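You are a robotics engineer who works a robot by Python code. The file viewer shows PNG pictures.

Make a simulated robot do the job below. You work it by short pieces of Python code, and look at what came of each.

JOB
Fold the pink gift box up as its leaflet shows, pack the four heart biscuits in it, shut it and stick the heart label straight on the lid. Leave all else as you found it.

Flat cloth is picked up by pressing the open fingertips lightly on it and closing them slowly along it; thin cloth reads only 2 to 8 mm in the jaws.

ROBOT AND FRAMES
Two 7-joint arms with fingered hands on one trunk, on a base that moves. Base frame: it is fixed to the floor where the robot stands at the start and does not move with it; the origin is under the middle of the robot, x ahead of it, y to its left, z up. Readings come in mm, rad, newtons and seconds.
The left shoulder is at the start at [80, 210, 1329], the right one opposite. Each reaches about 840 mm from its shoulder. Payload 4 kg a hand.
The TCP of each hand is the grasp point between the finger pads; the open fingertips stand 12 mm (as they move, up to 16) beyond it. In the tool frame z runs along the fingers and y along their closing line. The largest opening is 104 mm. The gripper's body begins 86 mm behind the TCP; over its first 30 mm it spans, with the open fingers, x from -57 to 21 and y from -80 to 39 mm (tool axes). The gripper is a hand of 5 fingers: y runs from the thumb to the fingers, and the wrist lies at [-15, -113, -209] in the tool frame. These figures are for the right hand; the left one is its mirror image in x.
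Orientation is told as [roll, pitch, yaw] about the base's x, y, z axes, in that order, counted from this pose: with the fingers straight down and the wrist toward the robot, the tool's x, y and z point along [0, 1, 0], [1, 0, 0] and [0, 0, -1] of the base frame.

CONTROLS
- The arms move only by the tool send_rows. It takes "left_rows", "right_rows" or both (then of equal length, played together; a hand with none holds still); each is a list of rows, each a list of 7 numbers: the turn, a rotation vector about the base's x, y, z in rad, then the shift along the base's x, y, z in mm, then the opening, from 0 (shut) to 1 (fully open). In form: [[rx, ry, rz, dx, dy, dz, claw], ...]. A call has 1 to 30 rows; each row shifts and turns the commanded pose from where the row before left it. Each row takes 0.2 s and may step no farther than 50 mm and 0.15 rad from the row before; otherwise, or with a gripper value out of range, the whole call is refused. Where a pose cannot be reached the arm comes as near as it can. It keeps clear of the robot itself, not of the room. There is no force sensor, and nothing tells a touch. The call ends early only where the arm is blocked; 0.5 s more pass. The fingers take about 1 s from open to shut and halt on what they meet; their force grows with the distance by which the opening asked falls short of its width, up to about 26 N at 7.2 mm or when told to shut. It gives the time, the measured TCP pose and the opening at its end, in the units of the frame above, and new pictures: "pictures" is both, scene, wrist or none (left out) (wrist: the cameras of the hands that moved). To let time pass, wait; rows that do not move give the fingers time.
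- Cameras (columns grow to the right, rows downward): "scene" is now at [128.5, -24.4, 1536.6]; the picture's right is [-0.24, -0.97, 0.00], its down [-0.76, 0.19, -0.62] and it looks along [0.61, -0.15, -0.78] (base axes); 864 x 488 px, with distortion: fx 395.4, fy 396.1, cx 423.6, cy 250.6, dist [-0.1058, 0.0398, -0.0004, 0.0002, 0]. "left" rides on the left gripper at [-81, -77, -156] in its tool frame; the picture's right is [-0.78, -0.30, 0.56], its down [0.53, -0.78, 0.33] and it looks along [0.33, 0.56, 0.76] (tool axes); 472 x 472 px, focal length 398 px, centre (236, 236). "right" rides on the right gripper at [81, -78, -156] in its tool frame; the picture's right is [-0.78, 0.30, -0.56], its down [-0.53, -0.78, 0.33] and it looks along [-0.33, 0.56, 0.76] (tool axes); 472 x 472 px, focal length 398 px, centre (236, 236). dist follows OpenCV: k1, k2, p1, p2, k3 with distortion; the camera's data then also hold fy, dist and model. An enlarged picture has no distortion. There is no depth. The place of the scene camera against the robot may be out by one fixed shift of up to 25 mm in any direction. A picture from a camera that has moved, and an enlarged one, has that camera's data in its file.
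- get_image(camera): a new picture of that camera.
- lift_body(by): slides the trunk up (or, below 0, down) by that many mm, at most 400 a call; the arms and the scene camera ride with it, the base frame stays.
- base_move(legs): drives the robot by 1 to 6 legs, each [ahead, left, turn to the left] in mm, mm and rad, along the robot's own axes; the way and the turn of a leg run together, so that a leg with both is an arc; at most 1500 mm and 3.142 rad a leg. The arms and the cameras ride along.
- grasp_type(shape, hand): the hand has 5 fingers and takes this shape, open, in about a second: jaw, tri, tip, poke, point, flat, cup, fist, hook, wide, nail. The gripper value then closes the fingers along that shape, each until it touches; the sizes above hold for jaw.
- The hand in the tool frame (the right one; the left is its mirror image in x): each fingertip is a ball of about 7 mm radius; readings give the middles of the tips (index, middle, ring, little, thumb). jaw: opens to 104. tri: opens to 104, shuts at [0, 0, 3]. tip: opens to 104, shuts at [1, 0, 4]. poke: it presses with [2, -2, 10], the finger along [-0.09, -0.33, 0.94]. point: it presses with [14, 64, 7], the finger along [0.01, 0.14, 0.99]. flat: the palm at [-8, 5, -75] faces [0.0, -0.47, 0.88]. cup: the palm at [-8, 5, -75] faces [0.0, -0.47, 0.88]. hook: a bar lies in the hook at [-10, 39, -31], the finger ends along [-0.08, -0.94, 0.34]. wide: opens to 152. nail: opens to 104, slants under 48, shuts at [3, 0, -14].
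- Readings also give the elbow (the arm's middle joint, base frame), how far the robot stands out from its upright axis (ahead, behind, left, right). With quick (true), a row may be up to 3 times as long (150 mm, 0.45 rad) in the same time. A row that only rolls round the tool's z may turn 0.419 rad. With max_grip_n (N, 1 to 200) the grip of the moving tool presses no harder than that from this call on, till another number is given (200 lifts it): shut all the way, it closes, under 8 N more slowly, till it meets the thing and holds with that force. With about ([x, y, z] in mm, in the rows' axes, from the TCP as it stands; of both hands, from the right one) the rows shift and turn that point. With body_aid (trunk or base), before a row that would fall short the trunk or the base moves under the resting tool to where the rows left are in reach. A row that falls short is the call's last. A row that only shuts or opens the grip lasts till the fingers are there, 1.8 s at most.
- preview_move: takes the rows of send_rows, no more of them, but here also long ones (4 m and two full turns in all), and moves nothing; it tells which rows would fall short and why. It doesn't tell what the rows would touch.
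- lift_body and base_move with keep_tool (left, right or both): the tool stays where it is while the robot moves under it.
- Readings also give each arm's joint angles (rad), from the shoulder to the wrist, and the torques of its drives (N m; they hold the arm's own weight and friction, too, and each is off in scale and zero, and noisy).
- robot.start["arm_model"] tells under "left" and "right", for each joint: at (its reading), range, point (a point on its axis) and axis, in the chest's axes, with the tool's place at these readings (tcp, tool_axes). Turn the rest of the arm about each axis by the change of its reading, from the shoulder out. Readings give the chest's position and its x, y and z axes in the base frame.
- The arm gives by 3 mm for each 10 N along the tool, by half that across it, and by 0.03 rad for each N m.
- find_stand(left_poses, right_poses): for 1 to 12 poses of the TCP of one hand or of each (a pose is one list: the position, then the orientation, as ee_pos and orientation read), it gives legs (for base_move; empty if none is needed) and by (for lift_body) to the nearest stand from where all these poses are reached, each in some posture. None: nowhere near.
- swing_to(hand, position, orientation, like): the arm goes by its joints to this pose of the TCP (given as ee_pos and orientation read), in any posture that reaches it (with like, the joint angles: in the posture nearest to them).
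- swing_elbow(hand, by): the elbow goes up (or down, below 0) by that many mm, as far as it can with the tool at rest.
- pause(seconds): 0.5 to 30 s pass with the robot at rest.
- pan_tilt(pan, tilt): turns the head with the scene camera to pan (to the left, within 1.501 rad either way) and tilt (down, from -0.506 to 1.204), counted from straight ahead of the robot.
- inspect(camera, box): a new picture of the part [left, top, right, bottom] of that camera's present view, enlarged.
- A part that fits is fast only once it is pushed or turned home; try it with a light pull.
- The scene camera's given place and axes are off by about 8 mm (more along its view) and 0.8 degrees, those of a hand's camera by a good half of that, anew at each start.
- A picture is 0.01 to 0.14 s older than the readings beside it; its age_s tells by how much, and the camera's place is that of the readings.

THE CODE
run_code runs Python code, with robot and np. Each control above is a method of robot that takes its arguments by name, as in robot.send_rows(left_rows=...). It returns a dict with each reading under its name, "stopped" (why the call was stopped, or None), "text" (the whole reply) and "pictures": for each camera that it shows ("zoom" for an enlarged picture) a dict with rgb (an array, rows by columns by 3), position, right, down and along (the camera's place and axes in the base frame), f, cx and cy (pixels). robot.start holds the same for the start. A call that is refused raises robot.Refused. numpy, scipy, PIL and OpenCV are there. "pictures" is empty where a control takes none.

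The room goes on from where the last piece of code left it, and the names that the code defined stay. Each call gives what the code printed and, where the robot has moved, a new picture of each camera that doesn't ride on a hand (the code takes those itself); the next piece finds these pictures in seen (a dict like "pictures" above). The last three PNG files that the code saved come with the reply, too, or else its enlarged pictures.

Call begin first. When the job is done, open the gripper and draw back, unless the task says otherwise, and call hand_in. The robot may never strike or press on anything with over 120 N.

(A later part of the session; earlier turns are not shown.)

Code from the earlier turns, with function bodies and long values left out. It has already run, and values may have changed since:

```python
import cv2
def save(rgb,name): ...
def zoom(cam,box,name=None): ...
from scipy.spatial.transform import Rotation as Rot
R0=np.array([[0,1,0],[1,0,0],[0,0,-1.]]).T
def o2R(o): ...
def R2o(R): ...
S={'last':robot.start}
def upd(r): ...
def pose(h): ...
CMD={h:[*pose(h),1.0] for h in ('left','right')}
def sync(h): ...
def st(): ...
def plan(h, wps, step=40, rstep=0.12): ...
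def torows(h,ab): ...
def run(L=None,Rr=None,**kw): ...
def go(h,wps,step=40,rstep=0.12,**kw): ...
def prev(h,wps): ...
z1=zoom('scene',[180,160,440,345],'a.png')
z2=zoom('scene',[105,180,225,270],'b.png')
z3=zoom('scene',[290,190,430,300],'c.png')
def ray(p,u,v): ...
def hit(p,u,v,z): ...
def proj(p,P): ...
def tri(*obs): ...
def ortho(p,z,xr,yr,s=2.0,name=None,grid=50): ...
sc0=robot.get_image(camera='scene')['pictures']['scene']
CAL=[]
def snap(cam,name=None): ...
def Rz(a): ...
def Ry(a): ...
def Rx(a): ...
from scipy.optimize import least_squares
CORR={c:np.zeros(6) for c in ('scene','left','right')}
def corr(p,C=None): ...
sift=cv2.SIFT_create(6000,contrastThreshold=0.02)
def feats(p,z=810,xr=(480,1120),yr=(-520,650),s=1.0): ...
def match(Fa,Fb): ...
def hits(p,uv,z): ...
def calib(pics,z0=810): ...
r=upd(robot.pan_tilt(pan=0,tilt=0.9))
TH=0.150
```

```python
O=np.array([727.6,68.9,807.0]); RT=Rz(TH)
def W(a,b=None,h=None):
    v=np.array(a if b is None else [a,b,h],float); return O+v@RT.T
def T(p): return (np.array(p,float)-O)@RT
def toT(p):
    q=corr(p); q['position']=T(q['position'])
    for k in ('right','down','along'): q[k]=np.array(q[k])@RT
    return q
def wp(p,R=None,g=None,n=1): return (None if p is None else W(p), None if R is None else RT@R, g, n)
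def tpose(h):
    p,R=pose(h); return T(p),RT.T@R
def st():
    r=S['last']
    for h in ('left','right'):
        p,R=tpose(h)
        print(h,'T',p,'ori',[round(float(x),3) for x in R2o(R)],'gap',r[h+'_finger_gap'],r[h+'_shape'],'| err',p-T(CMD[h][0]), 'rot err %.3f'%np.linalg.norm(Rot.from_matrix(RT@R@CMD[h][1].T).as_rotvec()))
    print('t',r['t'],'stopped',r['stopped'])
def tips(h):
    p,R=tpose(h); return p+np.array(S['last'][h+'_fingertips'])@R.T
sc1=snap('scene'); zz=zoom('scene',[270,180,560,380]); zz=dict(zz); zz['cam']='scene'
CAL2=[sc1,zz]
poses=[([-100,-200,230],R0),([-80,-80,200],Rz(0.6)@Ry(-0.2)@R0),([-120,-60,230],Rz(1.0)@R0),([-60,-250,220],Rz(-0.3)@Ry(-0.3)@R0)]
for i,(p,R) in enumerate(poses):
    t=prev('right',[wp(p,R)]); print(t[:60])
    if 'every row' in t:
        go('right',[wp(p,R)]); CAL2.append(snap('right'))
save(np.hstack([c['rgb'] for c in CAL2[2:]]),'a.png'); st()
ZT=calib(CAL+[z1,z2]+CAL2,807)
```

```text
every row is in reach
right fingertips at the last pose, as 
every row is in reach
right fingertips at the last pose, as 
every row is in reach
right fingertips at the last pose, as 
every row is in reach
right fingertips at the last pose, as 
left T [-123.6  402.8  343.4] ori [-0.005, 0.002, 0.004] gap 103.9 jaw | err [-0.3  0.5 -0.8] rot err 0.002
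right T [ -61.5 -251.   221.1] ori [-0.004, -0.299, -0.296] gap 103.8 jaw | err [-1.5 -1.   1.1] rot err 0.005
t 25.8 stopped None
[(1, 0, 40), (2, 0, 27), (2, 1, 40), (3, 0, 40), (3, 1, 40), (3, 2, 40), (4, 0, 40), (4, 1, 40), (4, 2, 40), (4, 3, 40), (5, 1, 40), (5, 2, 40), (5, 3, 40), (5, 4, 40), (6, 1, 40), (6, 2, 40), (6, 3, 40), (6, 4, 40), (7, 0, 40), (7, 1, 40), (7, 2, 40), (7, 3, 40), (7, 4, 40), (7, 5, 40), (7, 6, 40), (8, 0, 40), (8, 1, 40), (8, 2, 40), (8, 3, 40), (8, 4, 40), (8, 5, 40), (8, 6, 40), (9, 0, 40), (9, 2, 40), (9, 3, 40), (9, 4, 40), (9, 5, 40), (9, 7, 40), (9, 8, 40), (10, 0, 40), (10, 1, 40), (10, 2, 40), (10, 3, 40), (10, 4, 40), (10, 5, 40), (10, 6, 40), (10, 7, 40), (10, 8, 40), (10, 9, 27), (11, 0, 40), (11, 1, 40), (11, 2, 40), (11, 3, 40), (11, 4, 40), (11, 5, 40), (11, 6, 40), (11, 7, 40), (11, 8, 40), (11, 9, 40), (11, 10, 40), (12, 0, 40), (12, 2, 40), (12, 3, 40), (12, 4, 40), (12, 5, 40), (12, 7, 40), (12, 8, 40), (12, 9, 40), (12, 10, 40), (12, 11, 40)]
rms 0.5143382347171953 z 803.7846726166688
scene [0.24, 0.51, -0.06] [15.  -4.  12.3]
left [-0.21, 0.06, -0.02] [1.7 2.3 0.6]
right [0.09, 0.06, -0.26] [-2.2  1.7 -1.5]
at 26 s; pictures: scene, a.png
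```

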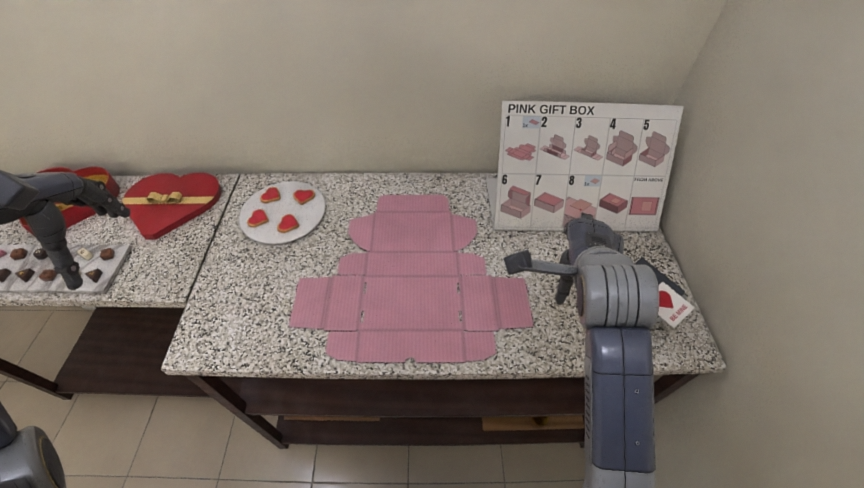

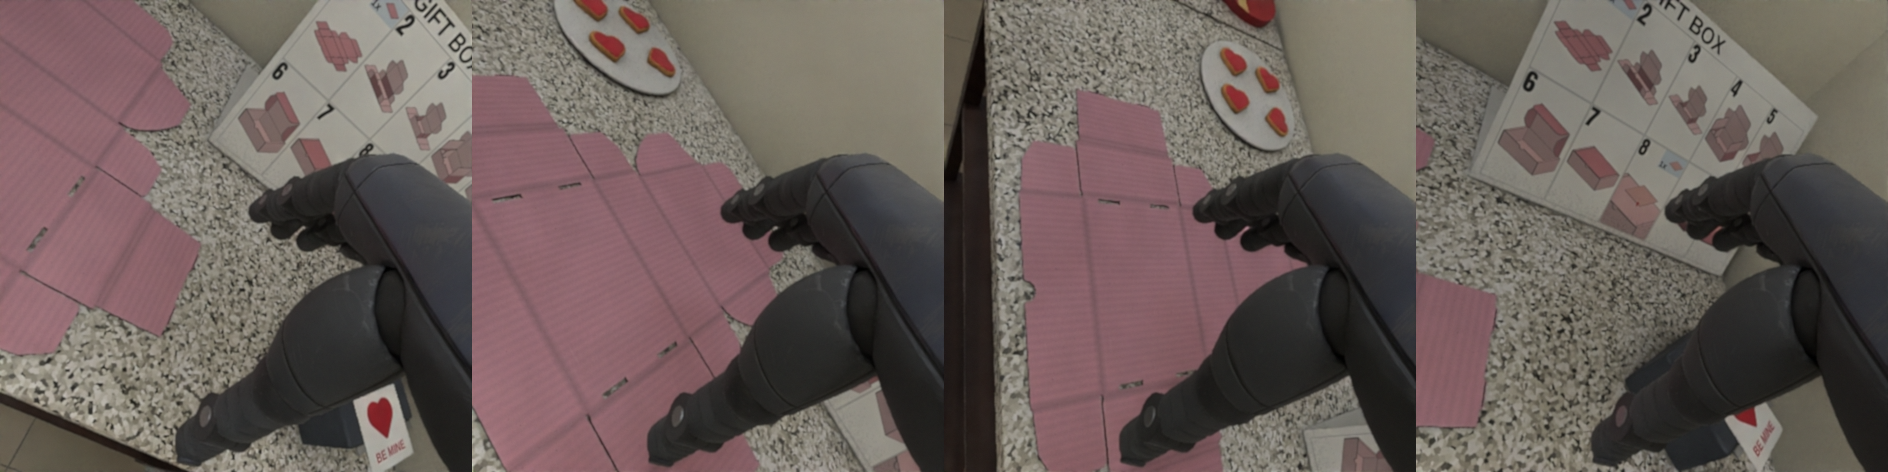

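```python
def shape(h,s):
    r=upd(robot.grasp_type(shape=s,hand=h)); CMD[h][2]=1.0; return r
def zoomT(P,half=110,name=None,cam='scene'):
    sc=toT(snap(cam)); uv=proj(sc,P)[0]; d=(np.array(P)-sc['position'])@sc['along']; s=half*sc['f']/d
    h,w=sc['rgb'].shape[:2]
    ar=1.77 if cam=='scene' else 1
    box=[max(0,int(uv[0]-s*ar)),max(0,int(uv[1]-s)),min(w,int(uv[0]+s*ar)),min(h,int(uv[1]+s))]
    z=dict(zoom(cam,box,name)); z['cam']=cam; return toT(z)
Rv=Ry(-0.7)@Rz(np.pi/2)@R0
t=prev('right',[wp([-50,-40,250],Rv)]); print(t[:300])
go('right',[wp([-50,-40,250],Rv)]); st()
ims=[]
for s in ['nail','poke','point','flat','hook','tip']:
    shape('right',s); print(s,S['last']['right_fingertips'],S['last']['right_finger_gap'])
    z=zoomT([-70,-60,290],130); ims.append(cv2.resize(z['rgb'],(640,360)))
save(np.vstack([np.hstack(ims[:2]),np.hstack(ims[2:4]),np.hstack(ims[4:])]),'a.png')
```

```text
every row is in reach
right fingertips at the last pose, as now bent (base frame): [[671.0, 78.0, 1052.0], [684.0, 81.0, 1062.0], [694.0, 83.0, 1076.0], [694.0, 81.0, 1100.0], [692.0, -37.0, 1057.0]]
left T [-123.7  403.   343.3] ori [-0.005, 0.002, 0.004] gap 103.9 jaw | err [-0.4  0.7 -0.9] rot err 0.002
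right T [-51.1 -40.1 251.5] ori [-0.698, -0.0, 1.573] gap 103.8 jaw | err [-1.1 -0.1  1.5] rot err 0.003
t 29.5 stopped None
nail [[0.1, 57.4, 1.6], [-9.7, -4.4, -42.6], [-24.7, -7.0, -52.5], [-35.9, -9.0, -55.4], [-0.3, -58.7, 1.9]] 97.7
poke [[1.2, 3.9, 4.6], [-9.3, -2.2, -40.8], [-25.0, -8.1, -51.1], [-36.9, -8.5, -56.3], [10.7, -1.3, -37.8]] 0.0
point [[13.8, 63.2, -0.5], [-10.2, -6.6, -54.8], [-25.1, -10.6, -58.3], [-36.7, -11.3, -62.3], [18.1, 32.8, -27.4]] 0.0
flat [[11.1, 93.1, -21.4], [-9.6, 99.0, -12.6], [-32.7, 89.8, -15.4], [-56.4, 66.9, -26.8], [41.8, 55.7, -48.0]] 96.1
hook [[7.8, 34.5, -14.0], [-9.6, 39.9, -8.9], [-27.9, 34.0, -14.0], [-47.4, 25.9, -29.5], [48.1, 50.7, -42.1]] 40.1
tip [[1.8, 56.1, 3.5], [-8.9, -2.1, -43.1], [-25.5, -5.6, -51.5], [-37.0, -9.1, -56.8], [6.4, -52.9, 4.4]] 96.7
at 37 s; pictures: scene, a.png
```

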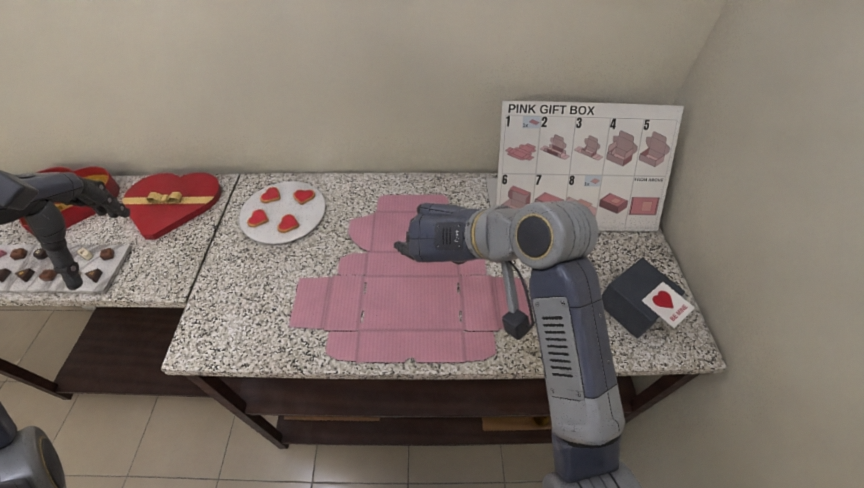

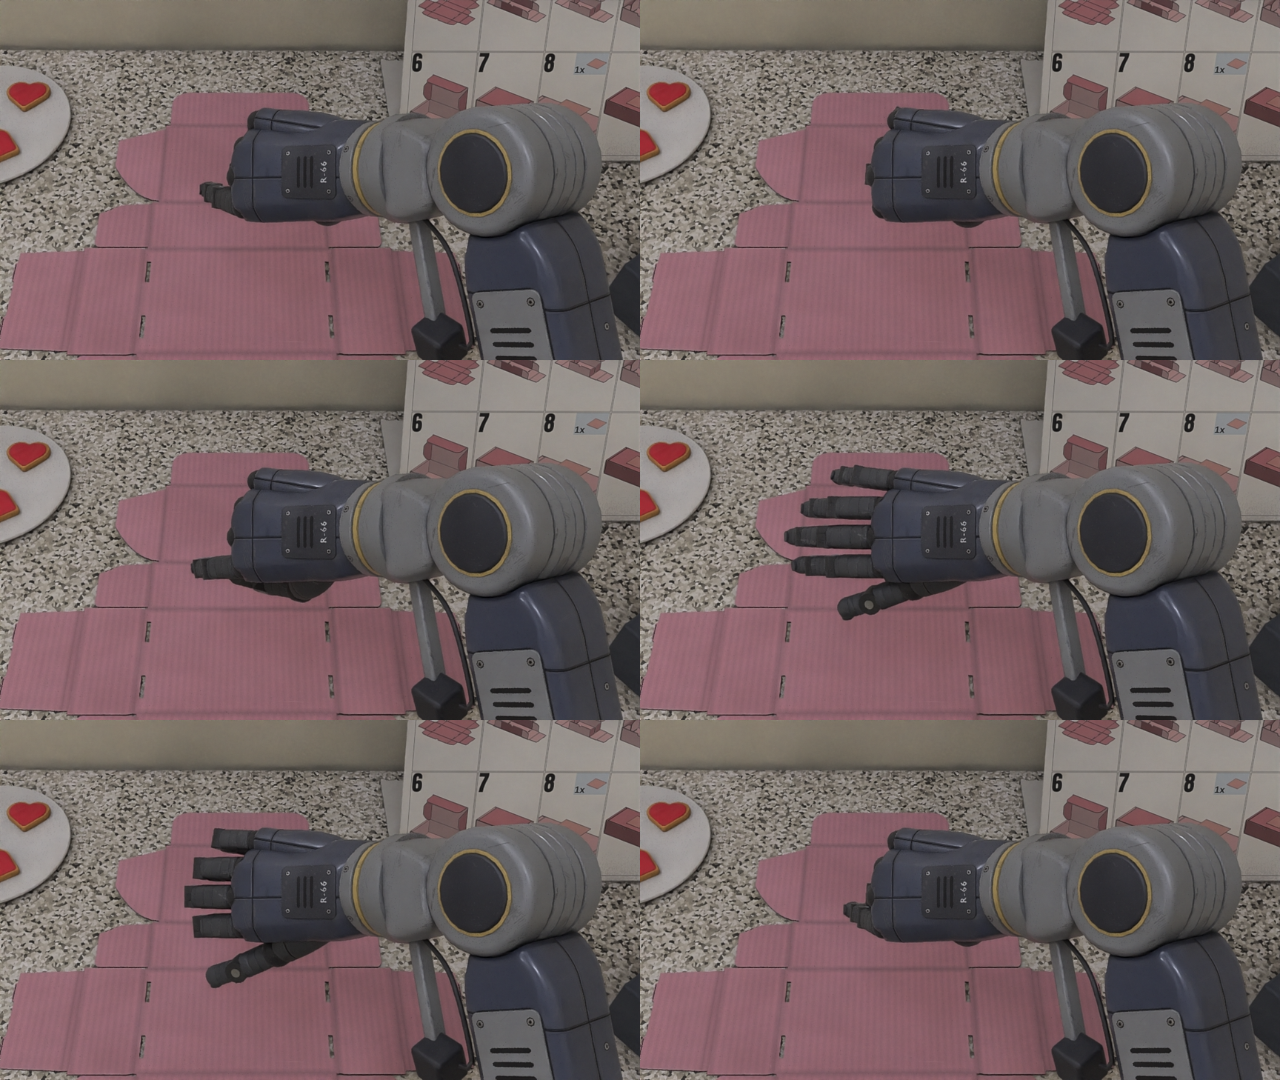

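```python
Rv=Ry(0.35)@Rz(np.pi/2)@R0
t=prev('right',[wp([-50,0,380],Rv)]); print(t[:300])
go('right',[wp([-50,0,380],Rv)]); st()
ims=[]
shape('right','nail')
for g in [1,0.6,0.45,0.3,0.15,0]:
    go('right',[wp(None,None,g,3)]); print(g,S['last']['right_fingertips'][0],S['last']['right_fingertips'][4],S['last']['right_finger_gap'])
    z=zoomT([-35,-20,425],85); ims.append(cv2.resize(z['rgb'],(640,360)))
save(np.vstack([np.hstack(ims[:2]),np.hstack(ims[2:4]),np.hstack(ims[4:])]),'a.png')
ims=[]
for s,g in [('jaw',1),('jaw',0),('poke',1),('point',1),('flat',1),('tip',0)]:
    shape('right',s)
    if g<1: go('right',[wp(None,None,g,3)])
    z=zoomT([-35,-10,425],100); ims.append(cv2.resize(z['rgb'],(640,360)))
save(np.vstack([np.hstack(ims[:2]),np.hstack(ims[2:4]),np.hstack(ims[4:])]),'b.png')
```

```text
every row is in reach
right fingertips at the last pose, as now bent (base frame): [[667.0, 118.0, 1186.0], [701.0, 61.0, 1230.0], [719.0, 61.0, 1232.0], [733.0, 62.0, 1234.0], [685.0, 2.0, 1188.0]]
left T [-123.6  403.1  343.1] ori [-0.005, 0.002, 0.004] gap 103.9 jaw | err [-0.3  0.8 -1.1] rot err 0.002
right T [-52.7  -0.1 382. ] ori [0.353, -0.001, 1.569] gap 96.6 tip | err [-2.7 -0.1  2. ] rot err 0.004
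t 40.9 stopped None
1 [-0.1, 57.5, 3.3] [-0.2, -60.2, 0.6] 96.6
0.6 [-0.4, 33.1, -2.1] [0.2, -34.6, -2.3] 64.2
0.45 [0.2, 30.3, -14.4] [0.7, -31.3, -13.9] 46.6
0.3 [2.0, 20.3, -15.1] [1.7, -22.1, -16.1] 30.2
0.15 [2.7, 14.6, -13.1] [3.0, -15.4, -15.3] 14.6
0 [4.8, 5.6, -13.7] [2.7, -5.6, -15.9] 0.0
at 67 s; pictures: scene, a.png, b.png
```

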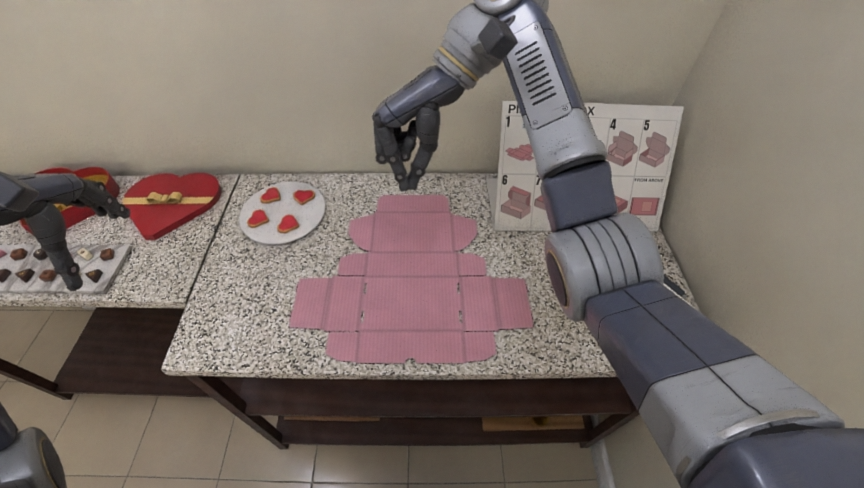

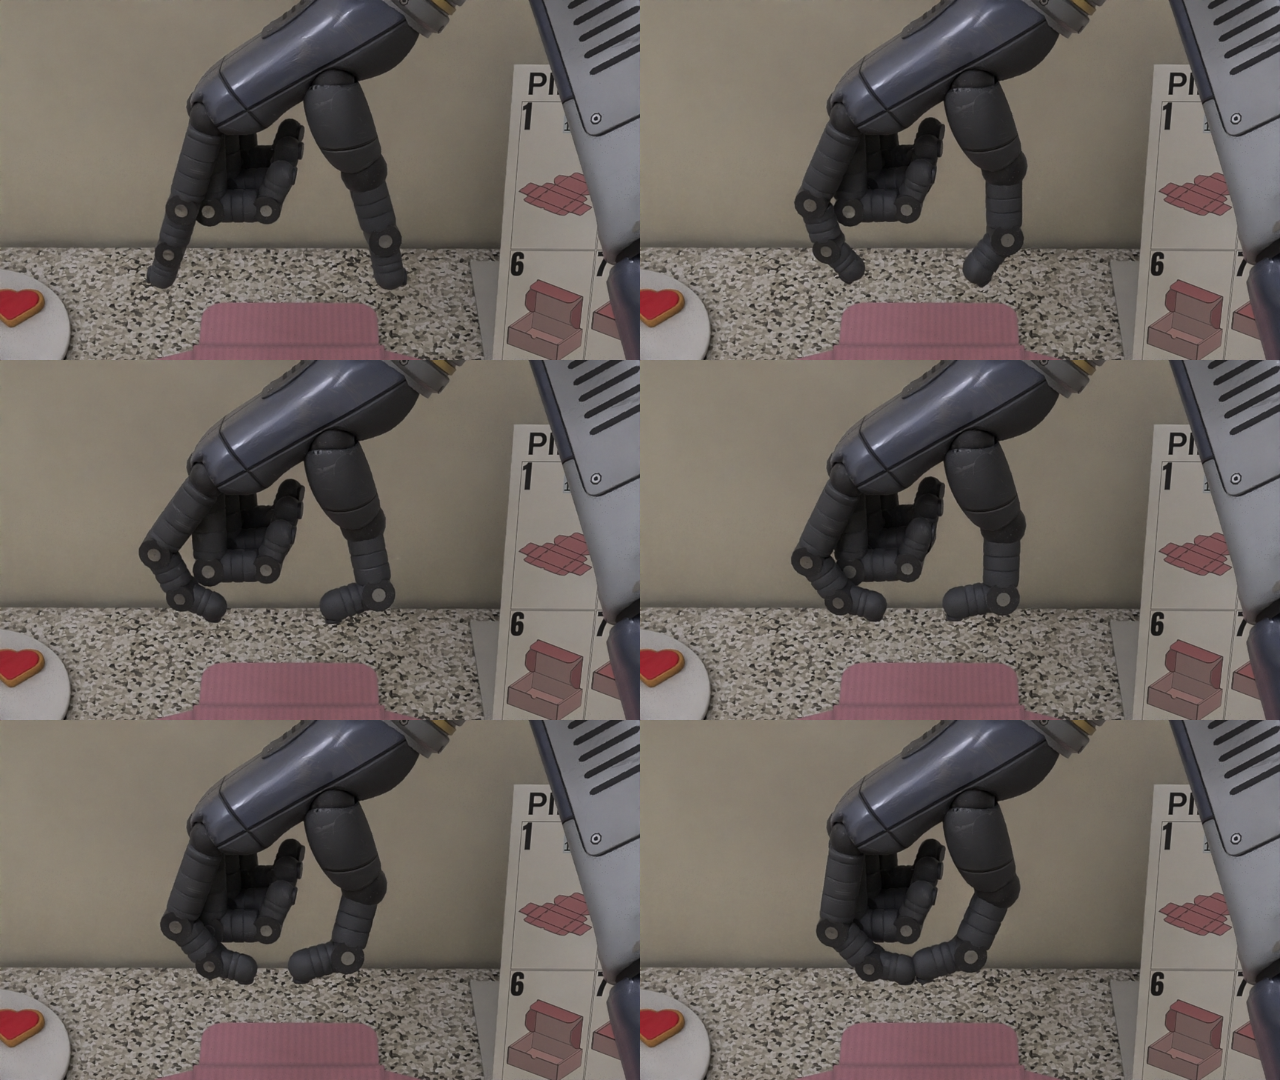

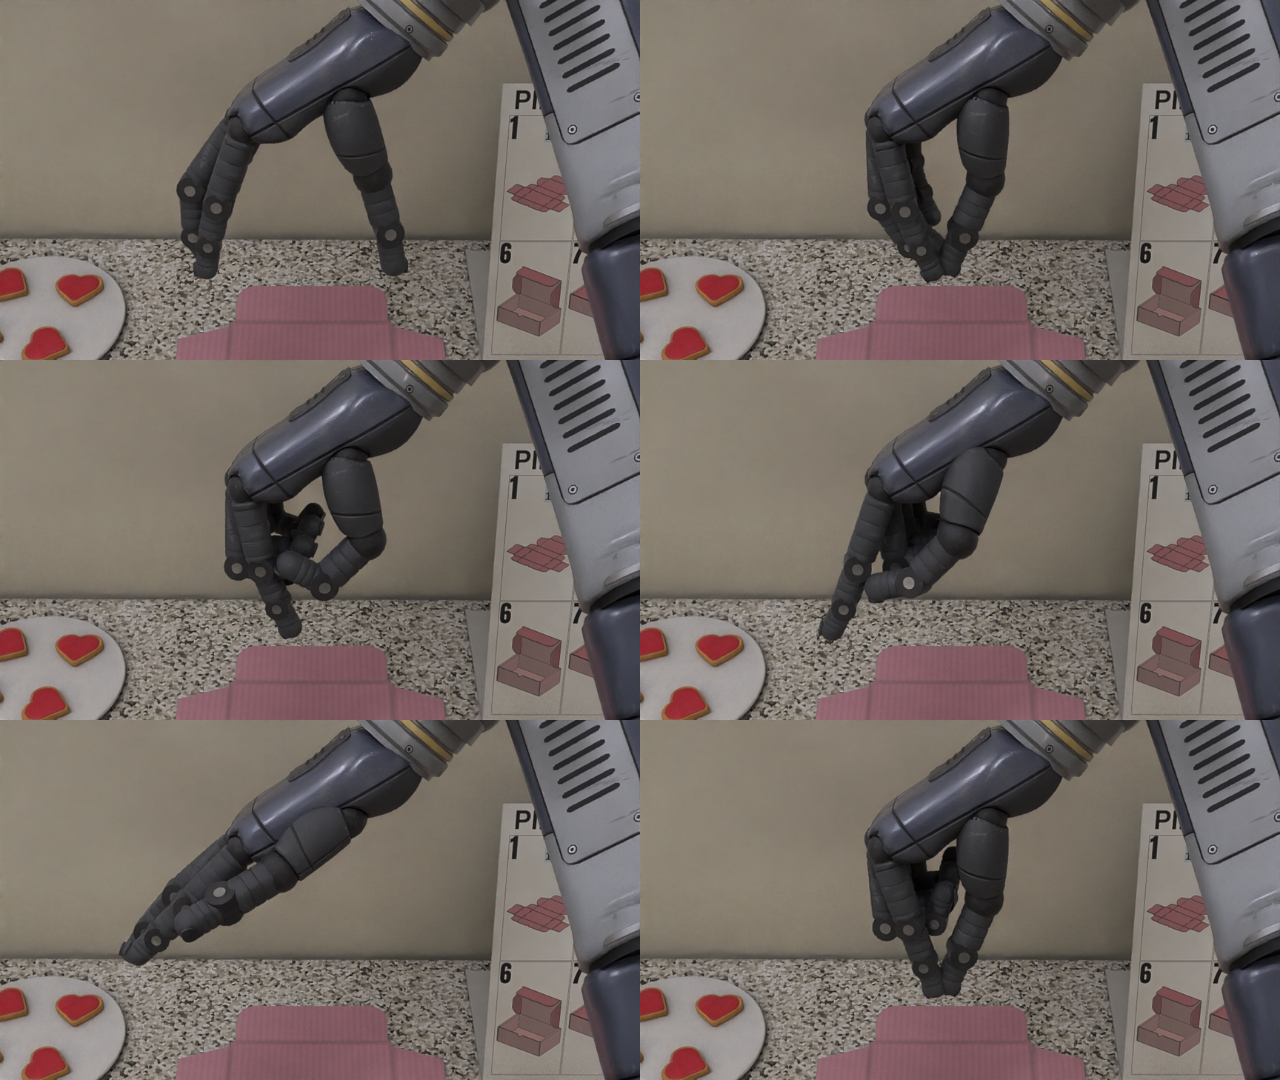

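```python
shape('right','nail'); go('right',[wp(None,None,0.4,3)]); print(S['last']['right_fingertips'])
z=zoomT(tips('right')[[0,4]].mean(0),40,'a.png')
pr=tpose('right'); print(pr[0], proj(z,tips('right')[[0,4]]), z['f']/((pr[0]-z['position'])@z['along']))
zT=toT(zz)
ortho(zT,-2,(-180,350),(-280,280),2.0,'b.png',50);
```

```text
[[1.0, 27.9, -13.5], [-8.8, -3.6, -47.0], [-25.1, -7.0, -55.5], [-36.4, -8.2, -62.1], [1.6, -28.4, -14.9]]
[-53.1   0.2 382.1] [[264.5 249.8]
 [603.6 245.3]] 5.92216224925716
at 72 s; pictures: scene, a.png, b.png
```

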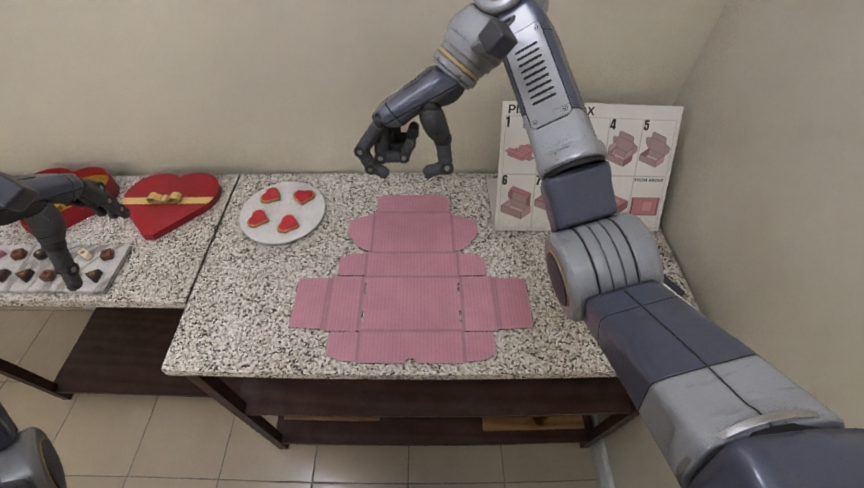

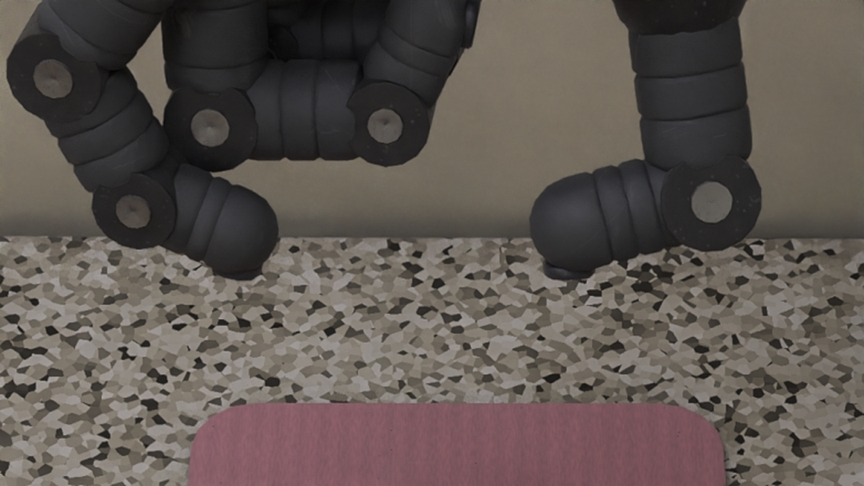

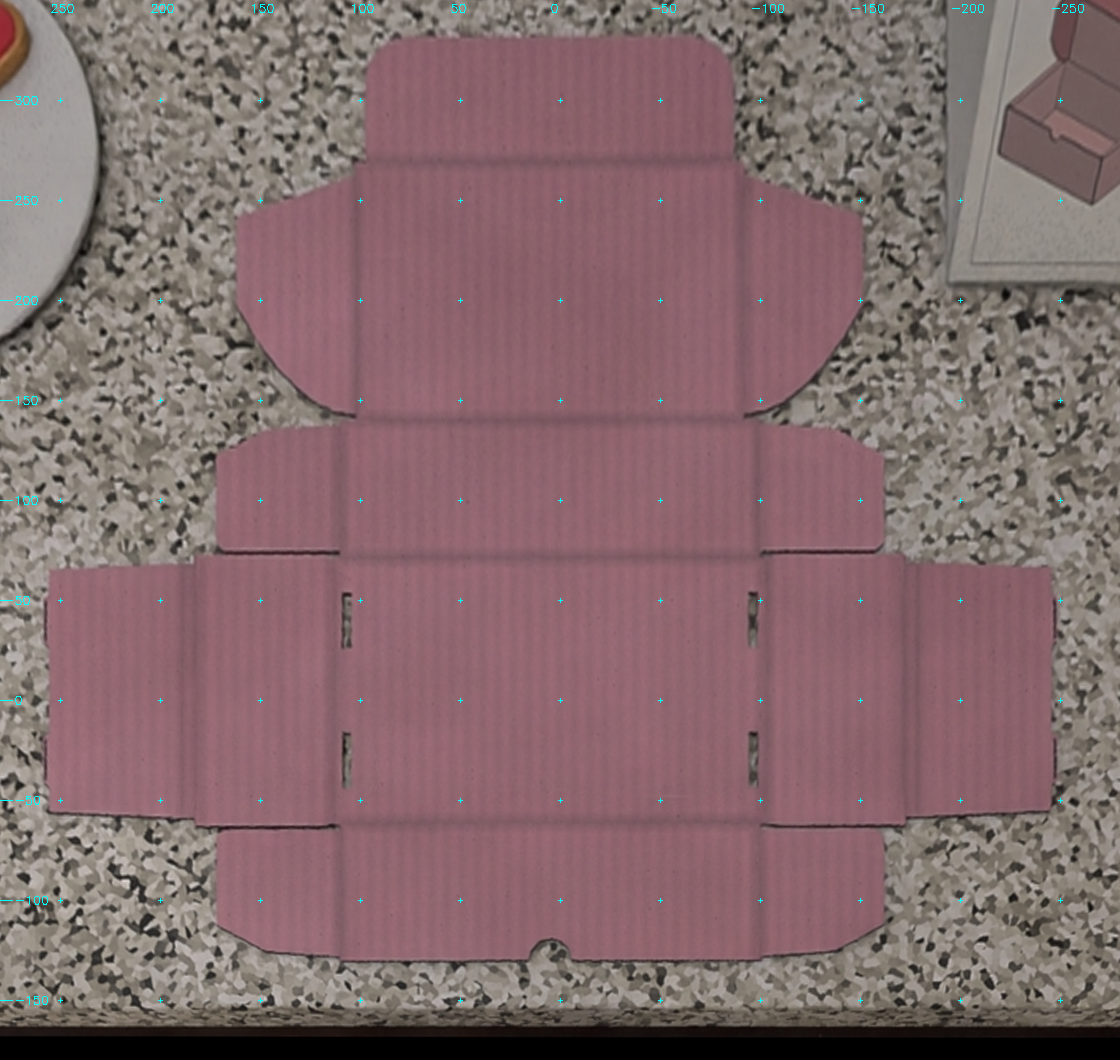

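```python
go('right',[wp([-50,-280,200],Rz(0.6)@R0)]); shape('right','poke')
go('right',[wp([-50,-290,30],None)]); st()
for h in [16,13,11,9,7,5,3]:
    go('right',[wp([-50,-290,h],None)]); p,R=tpose('right')
    print(h,p,tips('right')[0],S['last']['right_fingertips'][0],S['last']['right_joint torques'])
    if p[2]-h>2.5: break
zt=zoomT(tips('right')[0],40,'a.png'); tp=tips('right')[0]; print(proj(zt,tp))
go('right',[wp([-50,-290,30],None)]);
```

```text
left T [-124.   401.4  343.1] ori [-0.005, 0.002, 0.004] gap 103.9 jaw | err [-0.7 -0.9 -1.1] rot err 0.002
right T [ -53.5 -288.    33.7] ori [0.0, -0.002, 0.602] gap 0.1 poke | err [-3.5  2.   3.7] rot err 0.003
t 78.0 stopped None
16 [ -50.7 -290.2   17.4] [ -52.3 -288.4   14.2] [2.3, -0.3, 3.2] [0.36, 8.48, 1.44, 6.47, 0.68, 0.46, 0.03]
13 [ -52.  -289.1   14.5] [ -53.5 -287.3   11.3] [2.3, -0.3, 3.2] [-0.03, 8.58, 1.43, 6.12, 0.71, 0.53, 0.04]
11 [ -51.6 -289.3   12.6] [ -53.2 -287.6    9.4] [2.3, -0.3, 3.2] [0.39, 9.2, 1.42, 6.17, 0.69, 0.43, 0.07]
9 [ -51.3 -289.2   10.6] [ -52.8 -287.4    7.4] [2.3, -0.3, 3.2] [-0.14, 8.63, 1.38, 5.97, 0.73, 0.53, 0.03]
7 [ -53.  -290.2    7.9] [ -54.5 -288.5    4.7] [2.3, -0.3, 3.2] [-0.17, 8.51, 1.33, 6.03, 0.65, 0.55, 0.02]
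5 [ -52.1 -290.     6.1] [ -53.7 -288.2    2.9] [2.3, -0.3, 3.2] [-0.05, 8.58, 1.39, 6.1, 0.71, 0.49, 0.02]
3 [ -49.8 -290.1    3.8] [ -51.4 -288.4    0.6] [2.3, -0.3, 3.2] [0.39, 8.31, 1.28, 6.41, 0.58, 0.33, 0.11]
[[433.2 244.4]]
at 83 s; pictures: scene, a.png
```

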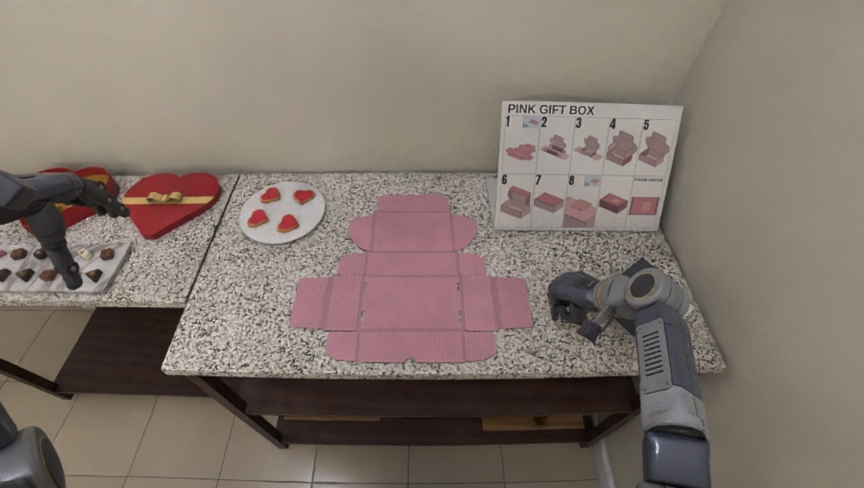

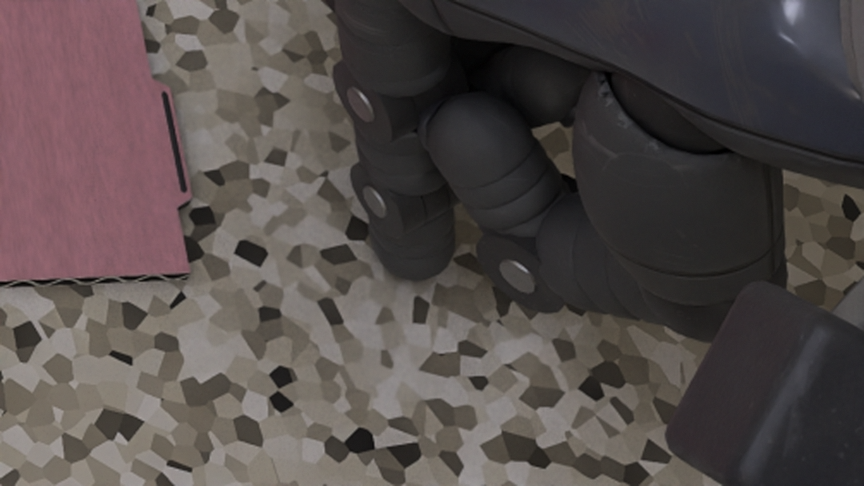

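```python
go('right',[wp([-50,-290,8],None)])
for h in [3,1.5,0,-1.5,-3,-4.5,-6,-7.5,-9]:
    go('right',[wp([-50,-290,h],None)]); p,R=tpose('right')
    print(h,p,tips('right')[0],S['last']['right_fingertips'][0],S['last']['right_joint torques'])
    if p[2]-h>3 or S['last']['right_joint torques'][3]<4.5: break
zt=zoomT(tips('right')[0],40,'a.png'); tp=tips('right')[0]; print(proj(zt,tp))
go('right',[wp([-50,-290,30],None)]);
```

```text
3 [ -53.1 -290.2    4.4] [ -54.6 -288.5    1.2] [2.3, -0.3, 3.2] [0.14, 8.36, 1.26, 6.24, 0.61, 0.49, 0.05]
1.5 [ -51.9 -289.6    3.5] [ -54.3 -289.     0.5] [1.9, -1.7, 3.0] [0.31, 9.0, 1.35, 5.44, 0.37, 0.44, 0.03]
0 [ -50.1 -289.7    4.1] [ -52.7 -287.5    0.2] [3.2, -0.9, 3.9] [-0.15, 8.29, 0.97, 4.77, 0.32, 0.35, -0.02]
[[429.2 245.1]]
at 85 s; pictures: scene, a.png
```

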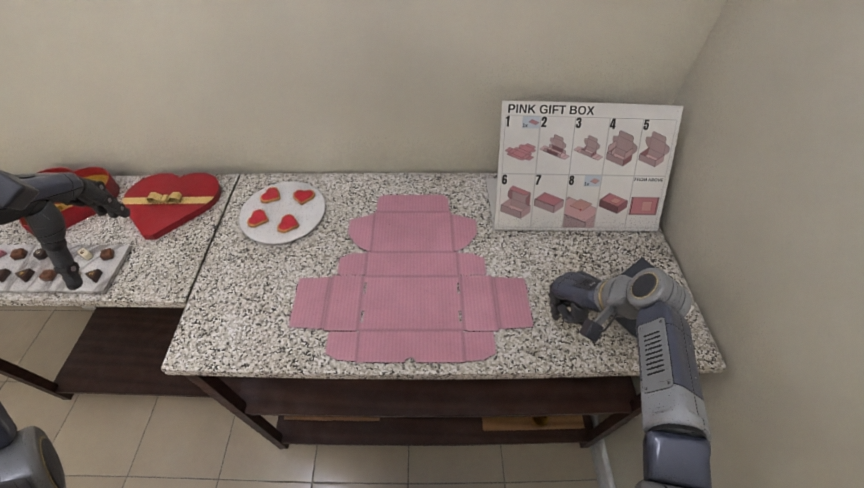

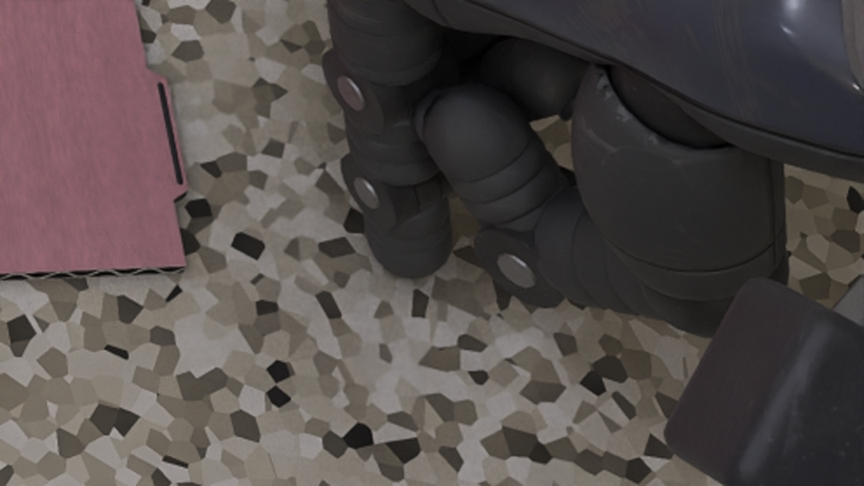

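```python
def fromT(q):
    # undo toT (with present CORR)
    p=dict(q); M2=RT@np.stack([q['right'],q['down'],q['along']],1); c=CORR[q['cam']]
    M=M2@Rot.from_rotvec(c[:3]).as_matrix().T
    p['right'],p['down'],p['along']=M.T; p['position']=W(q['position'])-M@c[3:]
    return p
PTS=[(fromT(zt),W(tp),(409,240))]
o,d=ray(z,264.5,249.8); dist=z['f']/5.922
for uv0,uv in [((264.5,249.8),(236,229)),((603.6,245.3),(574,222))]:
    o,d=ray(z,*uv0); PTS.append((fromT(z),W(o+d*dist/(d@z['along'])),uv))
def calib(pics,z0=800.3,PTS=()):
    F=[feats(p,z0) for p in pics]; M=[]
    for i in range(len(pics)):
        for j in range(i):
            if pics[i]['cam']==pics[j]['cam'] and np.linalg.norm(pics[i]['position']-pics[j]['position'])<3: continue
            m=match(F[i],F[j])
            if m is not None:
                idx=np.random.permutation(len(m[0]))[:25]; M.append((i,j,m[0][idx],m[1][idx]))
    n=len(pics)
    def res(x):
        C={'scene':x[0:6],'left':x[6:12],'right':x[12:18]}; z=x[18]; out=[]
        Q=[corr(p,C) for p in pics]
        e=x[19:].reshape(n,6)
        Q=[corr(q,{q['cam']:e[i]}) for i,q in enumerate(Q)]
        for i,j,a,b in M: out.append((hits(Q[i],a,z)-hits(Q[j],b,z))[:,:2].ravel()/1.0)
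        out+= [x[0:3]/0.012,x[3:6]/15,x[6:9]/0.007,x[9:12]/4,x[12:15]/0.007,x[15:18]/4,(e[:,:3]/0.002).ravel(),(e[:,3:]/0.8).ravel(),[(z-z0)/0.3]]
        for p,X,uv in PTS:
            q=corr(p,C); out.append((proj(q,X)[0]-uv)/q['f']*np.linalg.norm(X-q['position'])/1.0)
        return np.concatenate(out)
    x0=np.concatenate([CORR['scene'],CORR['left'],CORR['right'],[z0],np.zeros(6*n)])
    sol=least_squares(res,x0,x_scale=np.array(([.01]*3+[5]*3)*3+[5]+([.001]*3+[.5]*3)*n))
    x=sol.x; print('rms',np.sqrt(np.mean(sol.fun**2)),'z',x[18],'pts',sol.fun[-2*len(PTS):])
    for k,c in enumerate(('scene','left','right')): CORR[c]=x[6*k:6*k+6]; print(c,np.degrees(x[6*k:6*k+3]).round(2).tolist(),x[6*k+3:6*k+6])
calib(CAL+[z1,z2]+CAL2,800.3,PTS)
O=np.array([727.6,68.9,800.0])
ortho(toT(zz),1.6,(-180,350),(-280,280),2.0,'b.png',50);
```

```text
rms 0.4774919535422975 z 800.2208695359878 pts [-0.2 -1.4  1.7  1.   1.8  1.5]
scene [0.3, 0.54, -0.1] [18.1 -0.9 11.8]
left [-0.24, -0.01, -0.06] [3.8 2.9 1.6]
right [0.11, 0.09, -0.32] [-3.4  2.9 -0.2]
at 85 s; pictures: b.png
```

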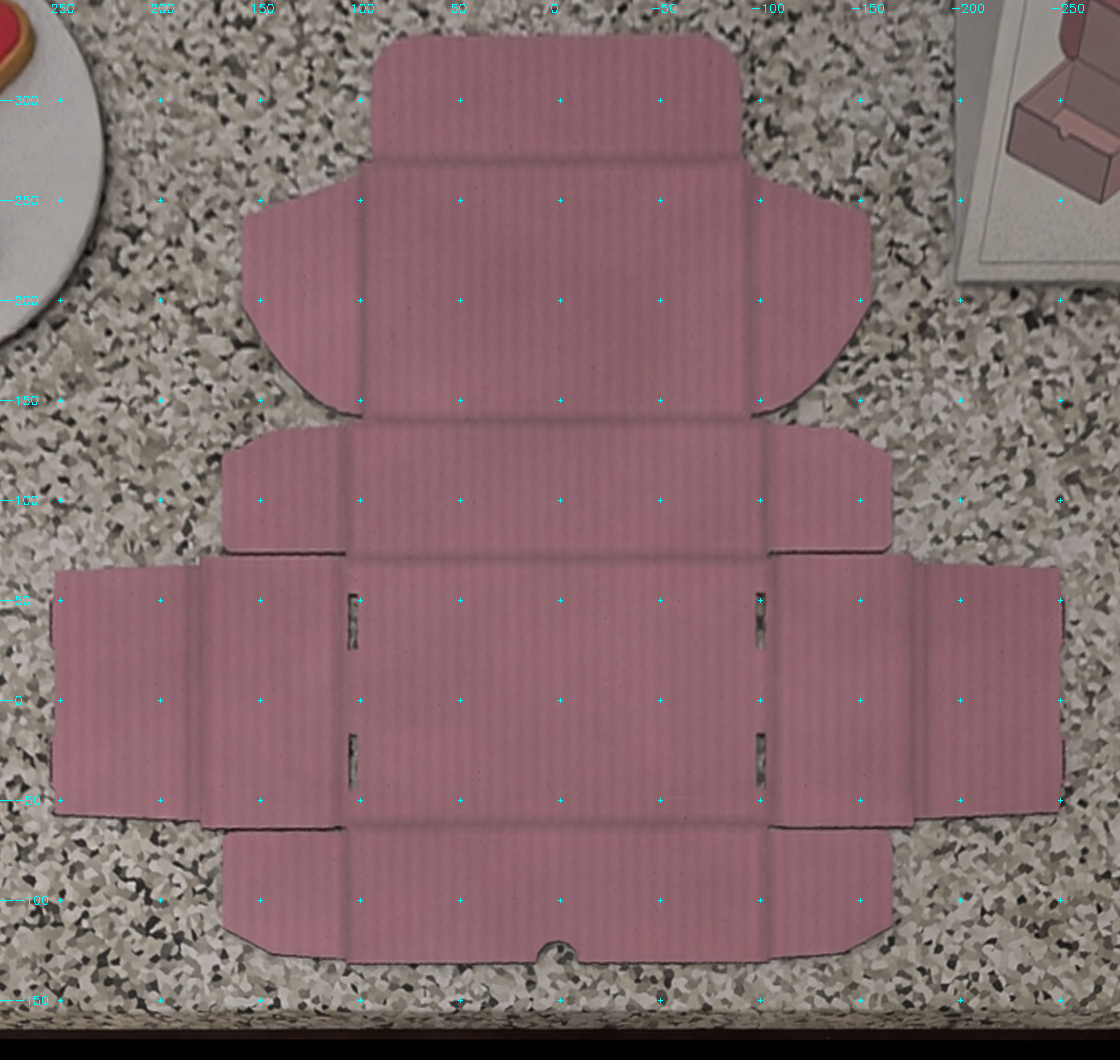

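```python
O=W([4.5,1.5,0])
AM=robot.start['arm_model']
def fk(h,q):
    m=AM[h]; Rr=np.eye(3); t=np.zeros(3); pts=[];axs=[]
    for i in range(7):
        p=Rr@np.array(m['point'][i])+t; ax=Rr@np.array(m['axis'][i]); ax/=np.linalg.norm(ax); pts.append(p);axs.append(ax)
        Q=Rot.from_rotvec(ax*(q[i]-m['at'][i])).as_matrix(); Rr=Q@Rr; t=Q@(t-p)+p
    return np.array(pts),np.array(axs),Rr@np.array(m['tcp'])+t,Rr@np.array(m['tool_axes']).T
def tq(h): return np.array(S['last'][h+'_joint torques'])
def force(h,ref):
    r=S['last']; pts,axs,tcp,Rt=fk(h,r[h+'_joint angles'])
    J=np.cross(axs,(tcp-pts)/1000); w=1/np.array([.3,.35,.12,.15,.06,.06,.05])
    F=np.linalg.lstsq(J*w[:,None],-(tq(h)-ref)*w,rcond=None)[0]
    return RT.T@np.array(r['chest axes']).T@F
def press(h,p,R=None,g=None,F=4,dz=1.5,n=14,d=(0,0,-1),verbose=True):
    p=np.array(p,float); d=np.array(d,float)
    go(h,[wp(p,R,g)]); a=tq(h); go(h,[wp(p+0.5*d)]); ref=(a+tq(h))/2; S['ref_'+h]=ref
    for i in range(1,n+1):
        go(h,[wp(p+d*dz*i)]); f=force(h,ref); pp=tpose(h)[0]
        if verbose: print('  cmd',p+d*dz*i,'at',pp,'F',f)
        if -f@d>F: break
    return p+d*dz*i
RL=Rz(-np.pi/2)@R0; RR=Rz(np.pi/2)@R0
go('right',[wp([-120,-250,150],Rz(0.2)@R0)]); shape('right','nail')
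print(prev('left',[wp([0,200,200],RL),wp([35,30,60],RL)])[:200])
go('left',[wp([0,200,200],RL),wp([35,30,40],RL)]); st(); print(tips('left'))
press('left',[35,30,18],F=5); print(tips('left'))
```

```text
left hand would fall short: row 3 (row 3: joint 4 at its end (1 is at the shoulder); short by 8.0 mm and 0.0 rad; the last pose is in reach with the trunk moved by -50.0 mm; with body_aid the robot lo
left T [28.2 51.9 59.7] ori [0.003, -0.002, -1.569] gap 103.9 jaw | err [-6.8 21.9 19.7] rot err 0.004
right T [-120.8 -251.1  151.3] ori [-0.001, -0.003, 0.197] gap 92.4 nail | err [-0.8 -1.1  1.3] rot err 0.004
t 93.2 stopped None
[[ 22.4  -5.8  57.4]
 [ 39.2  -6.7  56.3]
 [ 56.5  -7.7  59.8]
 [ 70.9  -5.2  78.5]
 [ 28.1 111.3  57.9]]
  cmd [35.  30.  16.5] at [27.  50.3 48.7] F [0.5 0.2 0.7]
  cmd [35. 30. 15.] at [26.  50.5 46.8] F [0.1 0.2 0.5]
  cmd [35.  30.  13.5] at [26.3 50.5 46.8] F [ 0.1 -0.1  0.1]
  cmd [35. 30. 12.] at [26.4 50.5 46.8] F [ 0.3 -0.3 -0.2]
  cmd [35.  30.  10.5] at [25.9 52.2 43.6] F [-0.1  0.2  0.8]
  cmd [35. 30.  9.] at [25.1 51.5 43.3] F [-0.1  0.2  0.6]
  cmd [35.  30.   7.5] at [25.1 51.  41.2] F [ 0.3 -0.2 -0. ]
  cmd [35. 30.  6.] at [25.1 51.  41.3] F [ 0.4 -0.6  0.1]
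  cmd [35.  30.   4.5] at [23.1 52.  40.5] F [ 0.4 -0.3 -0. ]
  cmd [35. 30.  3.] at [22.6 52.5 37.8] F [0.3 0.2 0.7]
  cmd [35.  30.   1.5] at [22.6 52.5 37.8] F [ 0.4 -0.5 -0.4]
  cmd [35. 30.  0.] at [22.7 52.9 37.6] F [ 0.1 -0.   0.6]
  cmd [35.  30.  -1.5] at [21.5 52.5 35.3] F [0.  0.1 0.5]
  cmd [35. 30. -3.] at [21.6 52.4 35.5] F [ 0.2 -0.1  0.2]
[[ 16.5  -5.4  32.9]
 [ 33.3  -6.   32.1]
 [ 50.6  -6.9  35.8]
 [ 64.7  -4.2  54.7]
 [ 20.9 111.8  33.9]]
at 104 s; pictures: scene
```

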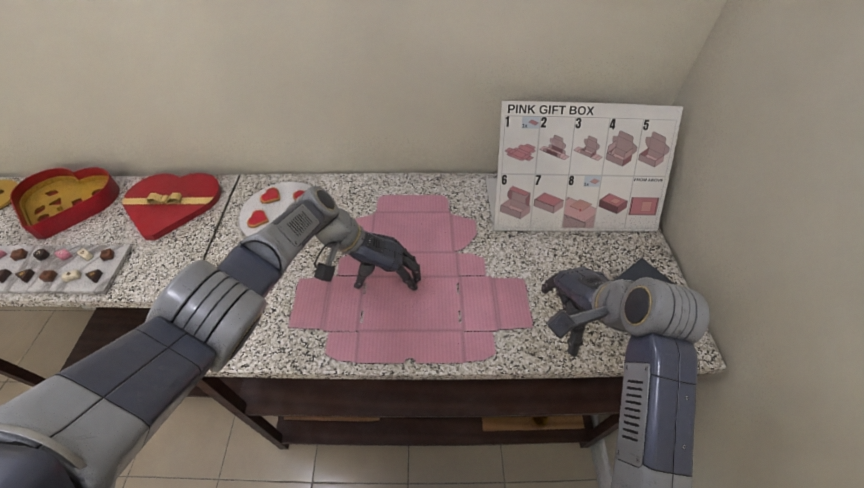

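```python
print(S['last']['text'][:400]); print(S['last'].keys())
sync('left')
run(plan('left',[wp([-60,120,230],RL)]),plan('right',[wp([-150,-230,250],None)])); st()
r=upd(robot.lift_body(by=-80)); r=upd(robot.base_move(legs=[[70,0,0]])); sync('left'); sync('right'); st(); print(r['text'][-400:])
r=upd(robot.pan_tilt(pan=0,tilt=1.0))
```

```text
t: 103.5
left_ee_pos: [745.4, 126.1, 835.5]
left_orientation: [0.016, 0.001, -1.407]
left_finger_gap: 103.9
left_shape: jaw
left_fingertips: [[-6.0, 57.7, 2.4], [10.8, 58.6, 3.5], [28.1, 59.7, 0.1], [42.6, 57.2, -18.6], [0.0, -59.4, 1.7]]
left_joint angles: [-0.075, 1.065, -0.592, 0.031, 1.309, -1.115, -1.81]
left_joint torques: [1.28, 12.06, 1.24, 5.4, 0.61, -0.43, -0.22]
left_elbow: [462.1, 236.
dict_keys(['stopped', 'text', 't', 'left_ee_pos', 'left_orientation', 'left_finger_gap', 'left_shape', 'left_fingertips', 'left_joint angles', 'left_joint torques', 'left_elbow', 'right_ee_pos', 'right_orientation', 'right_finger_gap', 'right_shape', 'right_fingertips', 'right_joint angles', 'right_joint torques', 'right_elbow', "left joints allow a turn about the tool's z of", 'trunk travel left (down, up)', 'robot x, y, heading', 'stands out', 'chest position', 'chest axes', 'head pan, tilt', 'pictures'])
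left T [-57.6 119.9 226.8] ori [0.002, 0.002, -1.572] gap 103.9 jaw | err [ 2.4 -0.1 -3.2] rot err 0.003
right T [-151.  -232.4  249.4] ori [-0.001, -0.003, 0.197] gap 92.4 nail | err [-1.  -2.4 -0.6] rot err 0.004
t 107.8 stopped None
left T [ 12.2 117.9 148.5] ori [0.002, 0.0, -1.572] gap 103.9 jaw | err [0. 0. 0.] rot err 0.000
right T [ -81.5 -232.5  169.6] ori [-0.001, -0.001, 0.197] gap 92.4 nail | err [0. 0. 0.] rot err 0.000
t 111.1 stopped None
16, -0.178]
right_joint torques: [0.63, 5.06, 0.87, 4.71, 0.15, 0.82, 0.01]
right_elbow: [379.9, -249.6, 953.7]
trunk travel left (down, up): [-623.0, 217.0]
robot x, y, heading: [232.8, -5.7, 0.147]
stands out: [580.0, 270.0, 387.0, 320.0]
chest position: [234.9, -3.8, 1248.3]
chest axes: [[0.9885, 0.1514, -0.0026], [-0.1514, 0.9885, 0.0001], [0.0026, 0.0003, 1.0]]
head pan, tilt: [-0.002, 0.902]
at 112 s; pictures: scene
```

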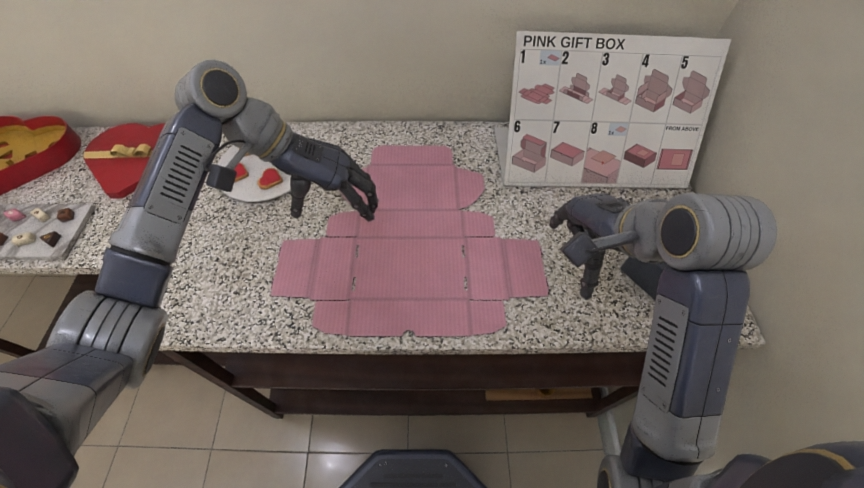

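```python
def run(L=None,Rr=None,check=True,**kw):
    n=max(len(L) if L else 0,len(Rr) if Rr else 0)
    if L: L=L+[L[-1]]*(n-len(L))
    if Rr: Rr=Rr+[Rr[-1]]*(n-len(Rr))
    for i in range(0,n,30):
        a={}
        if L: a['left_rows']=torows('left',L[i:i+30])
        if Rr: a['right_rows']=torows('right',Rr[i:i+30])
        if check:
            t=robot.preview_move(**a)['text']
            if 'fall short' in t or 'every row' not in t: raise RuntimeError(t[:700])
        r=upd(robot.send_rows(**a,**kw))
        if L: CMD['left']=list(L[i:i+30][-1])
        if Rr: CMD['right']=list(Rr[i:i+30][-1])
        if r['stopped']:
            if L: sync('left')
            if Rr: sync('right')
            raise RuntimeError('STOPPED '+str(r['stopped']))
        for h,x in (('left',L),('right',Rr)):
            if x and np.linalg.norm(pose(h)[0]-CMD[h][0])>8: print('WARN',h,'err',T(pose(h)[0])-T(CMD[h][0]))
    return r
go('left',[wp([35,30,40],RL)]); st(); print(tips('left'))
press('left',[35,30,18],F=5); print(tips('left'))
```

```text
left T [36.1 31.4 38.3] ori [0.0, 0.004, -1.574] gap 103.9 jaw | err [ 1.1  1.4 -1.7] rot err 0.005
right T [ -81.1 -233.3  169.4] ori [-0.001, -0.001, 0.197] gap 92.4 nail | err [ 0.4 -0.8 -0.2] rot err 0.000
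t 115.6 stopped None
[[ 29.9 -26.3  35.7]
 [ 46.7 -27.2  34.6]
 [ 64.  -28.4  38. ]
 [ 78.5 -26.   56.7]
 [ 36.3  90.8  36.8]]
  cmd [35.  30.  16.5] at [35.1 30.3 15.1] F [ 0.2 -0.1  0. ]
  cmd [35. 30. 15.] at [35.  31.6 16.2] F [0.1 0.5 1.9]
  cmd [35.  30.  13.5] at [35.2 31.4 15.9] F [-0.2  0.9  4.3]
  cmd [35. 30. 12.] at [35.5 32.3 13.2] F [-0.1  1.5  8. ]
[[ 29.3 -25.4  11.2]
 [ 46.1 -26.4  10.2]
 [ 63.4 -27.5  13.7]
 [ 77.8 -24.9  32.5]
 [ 35.7  91.7  11. ]]
at 119 s; pictures: scene
```

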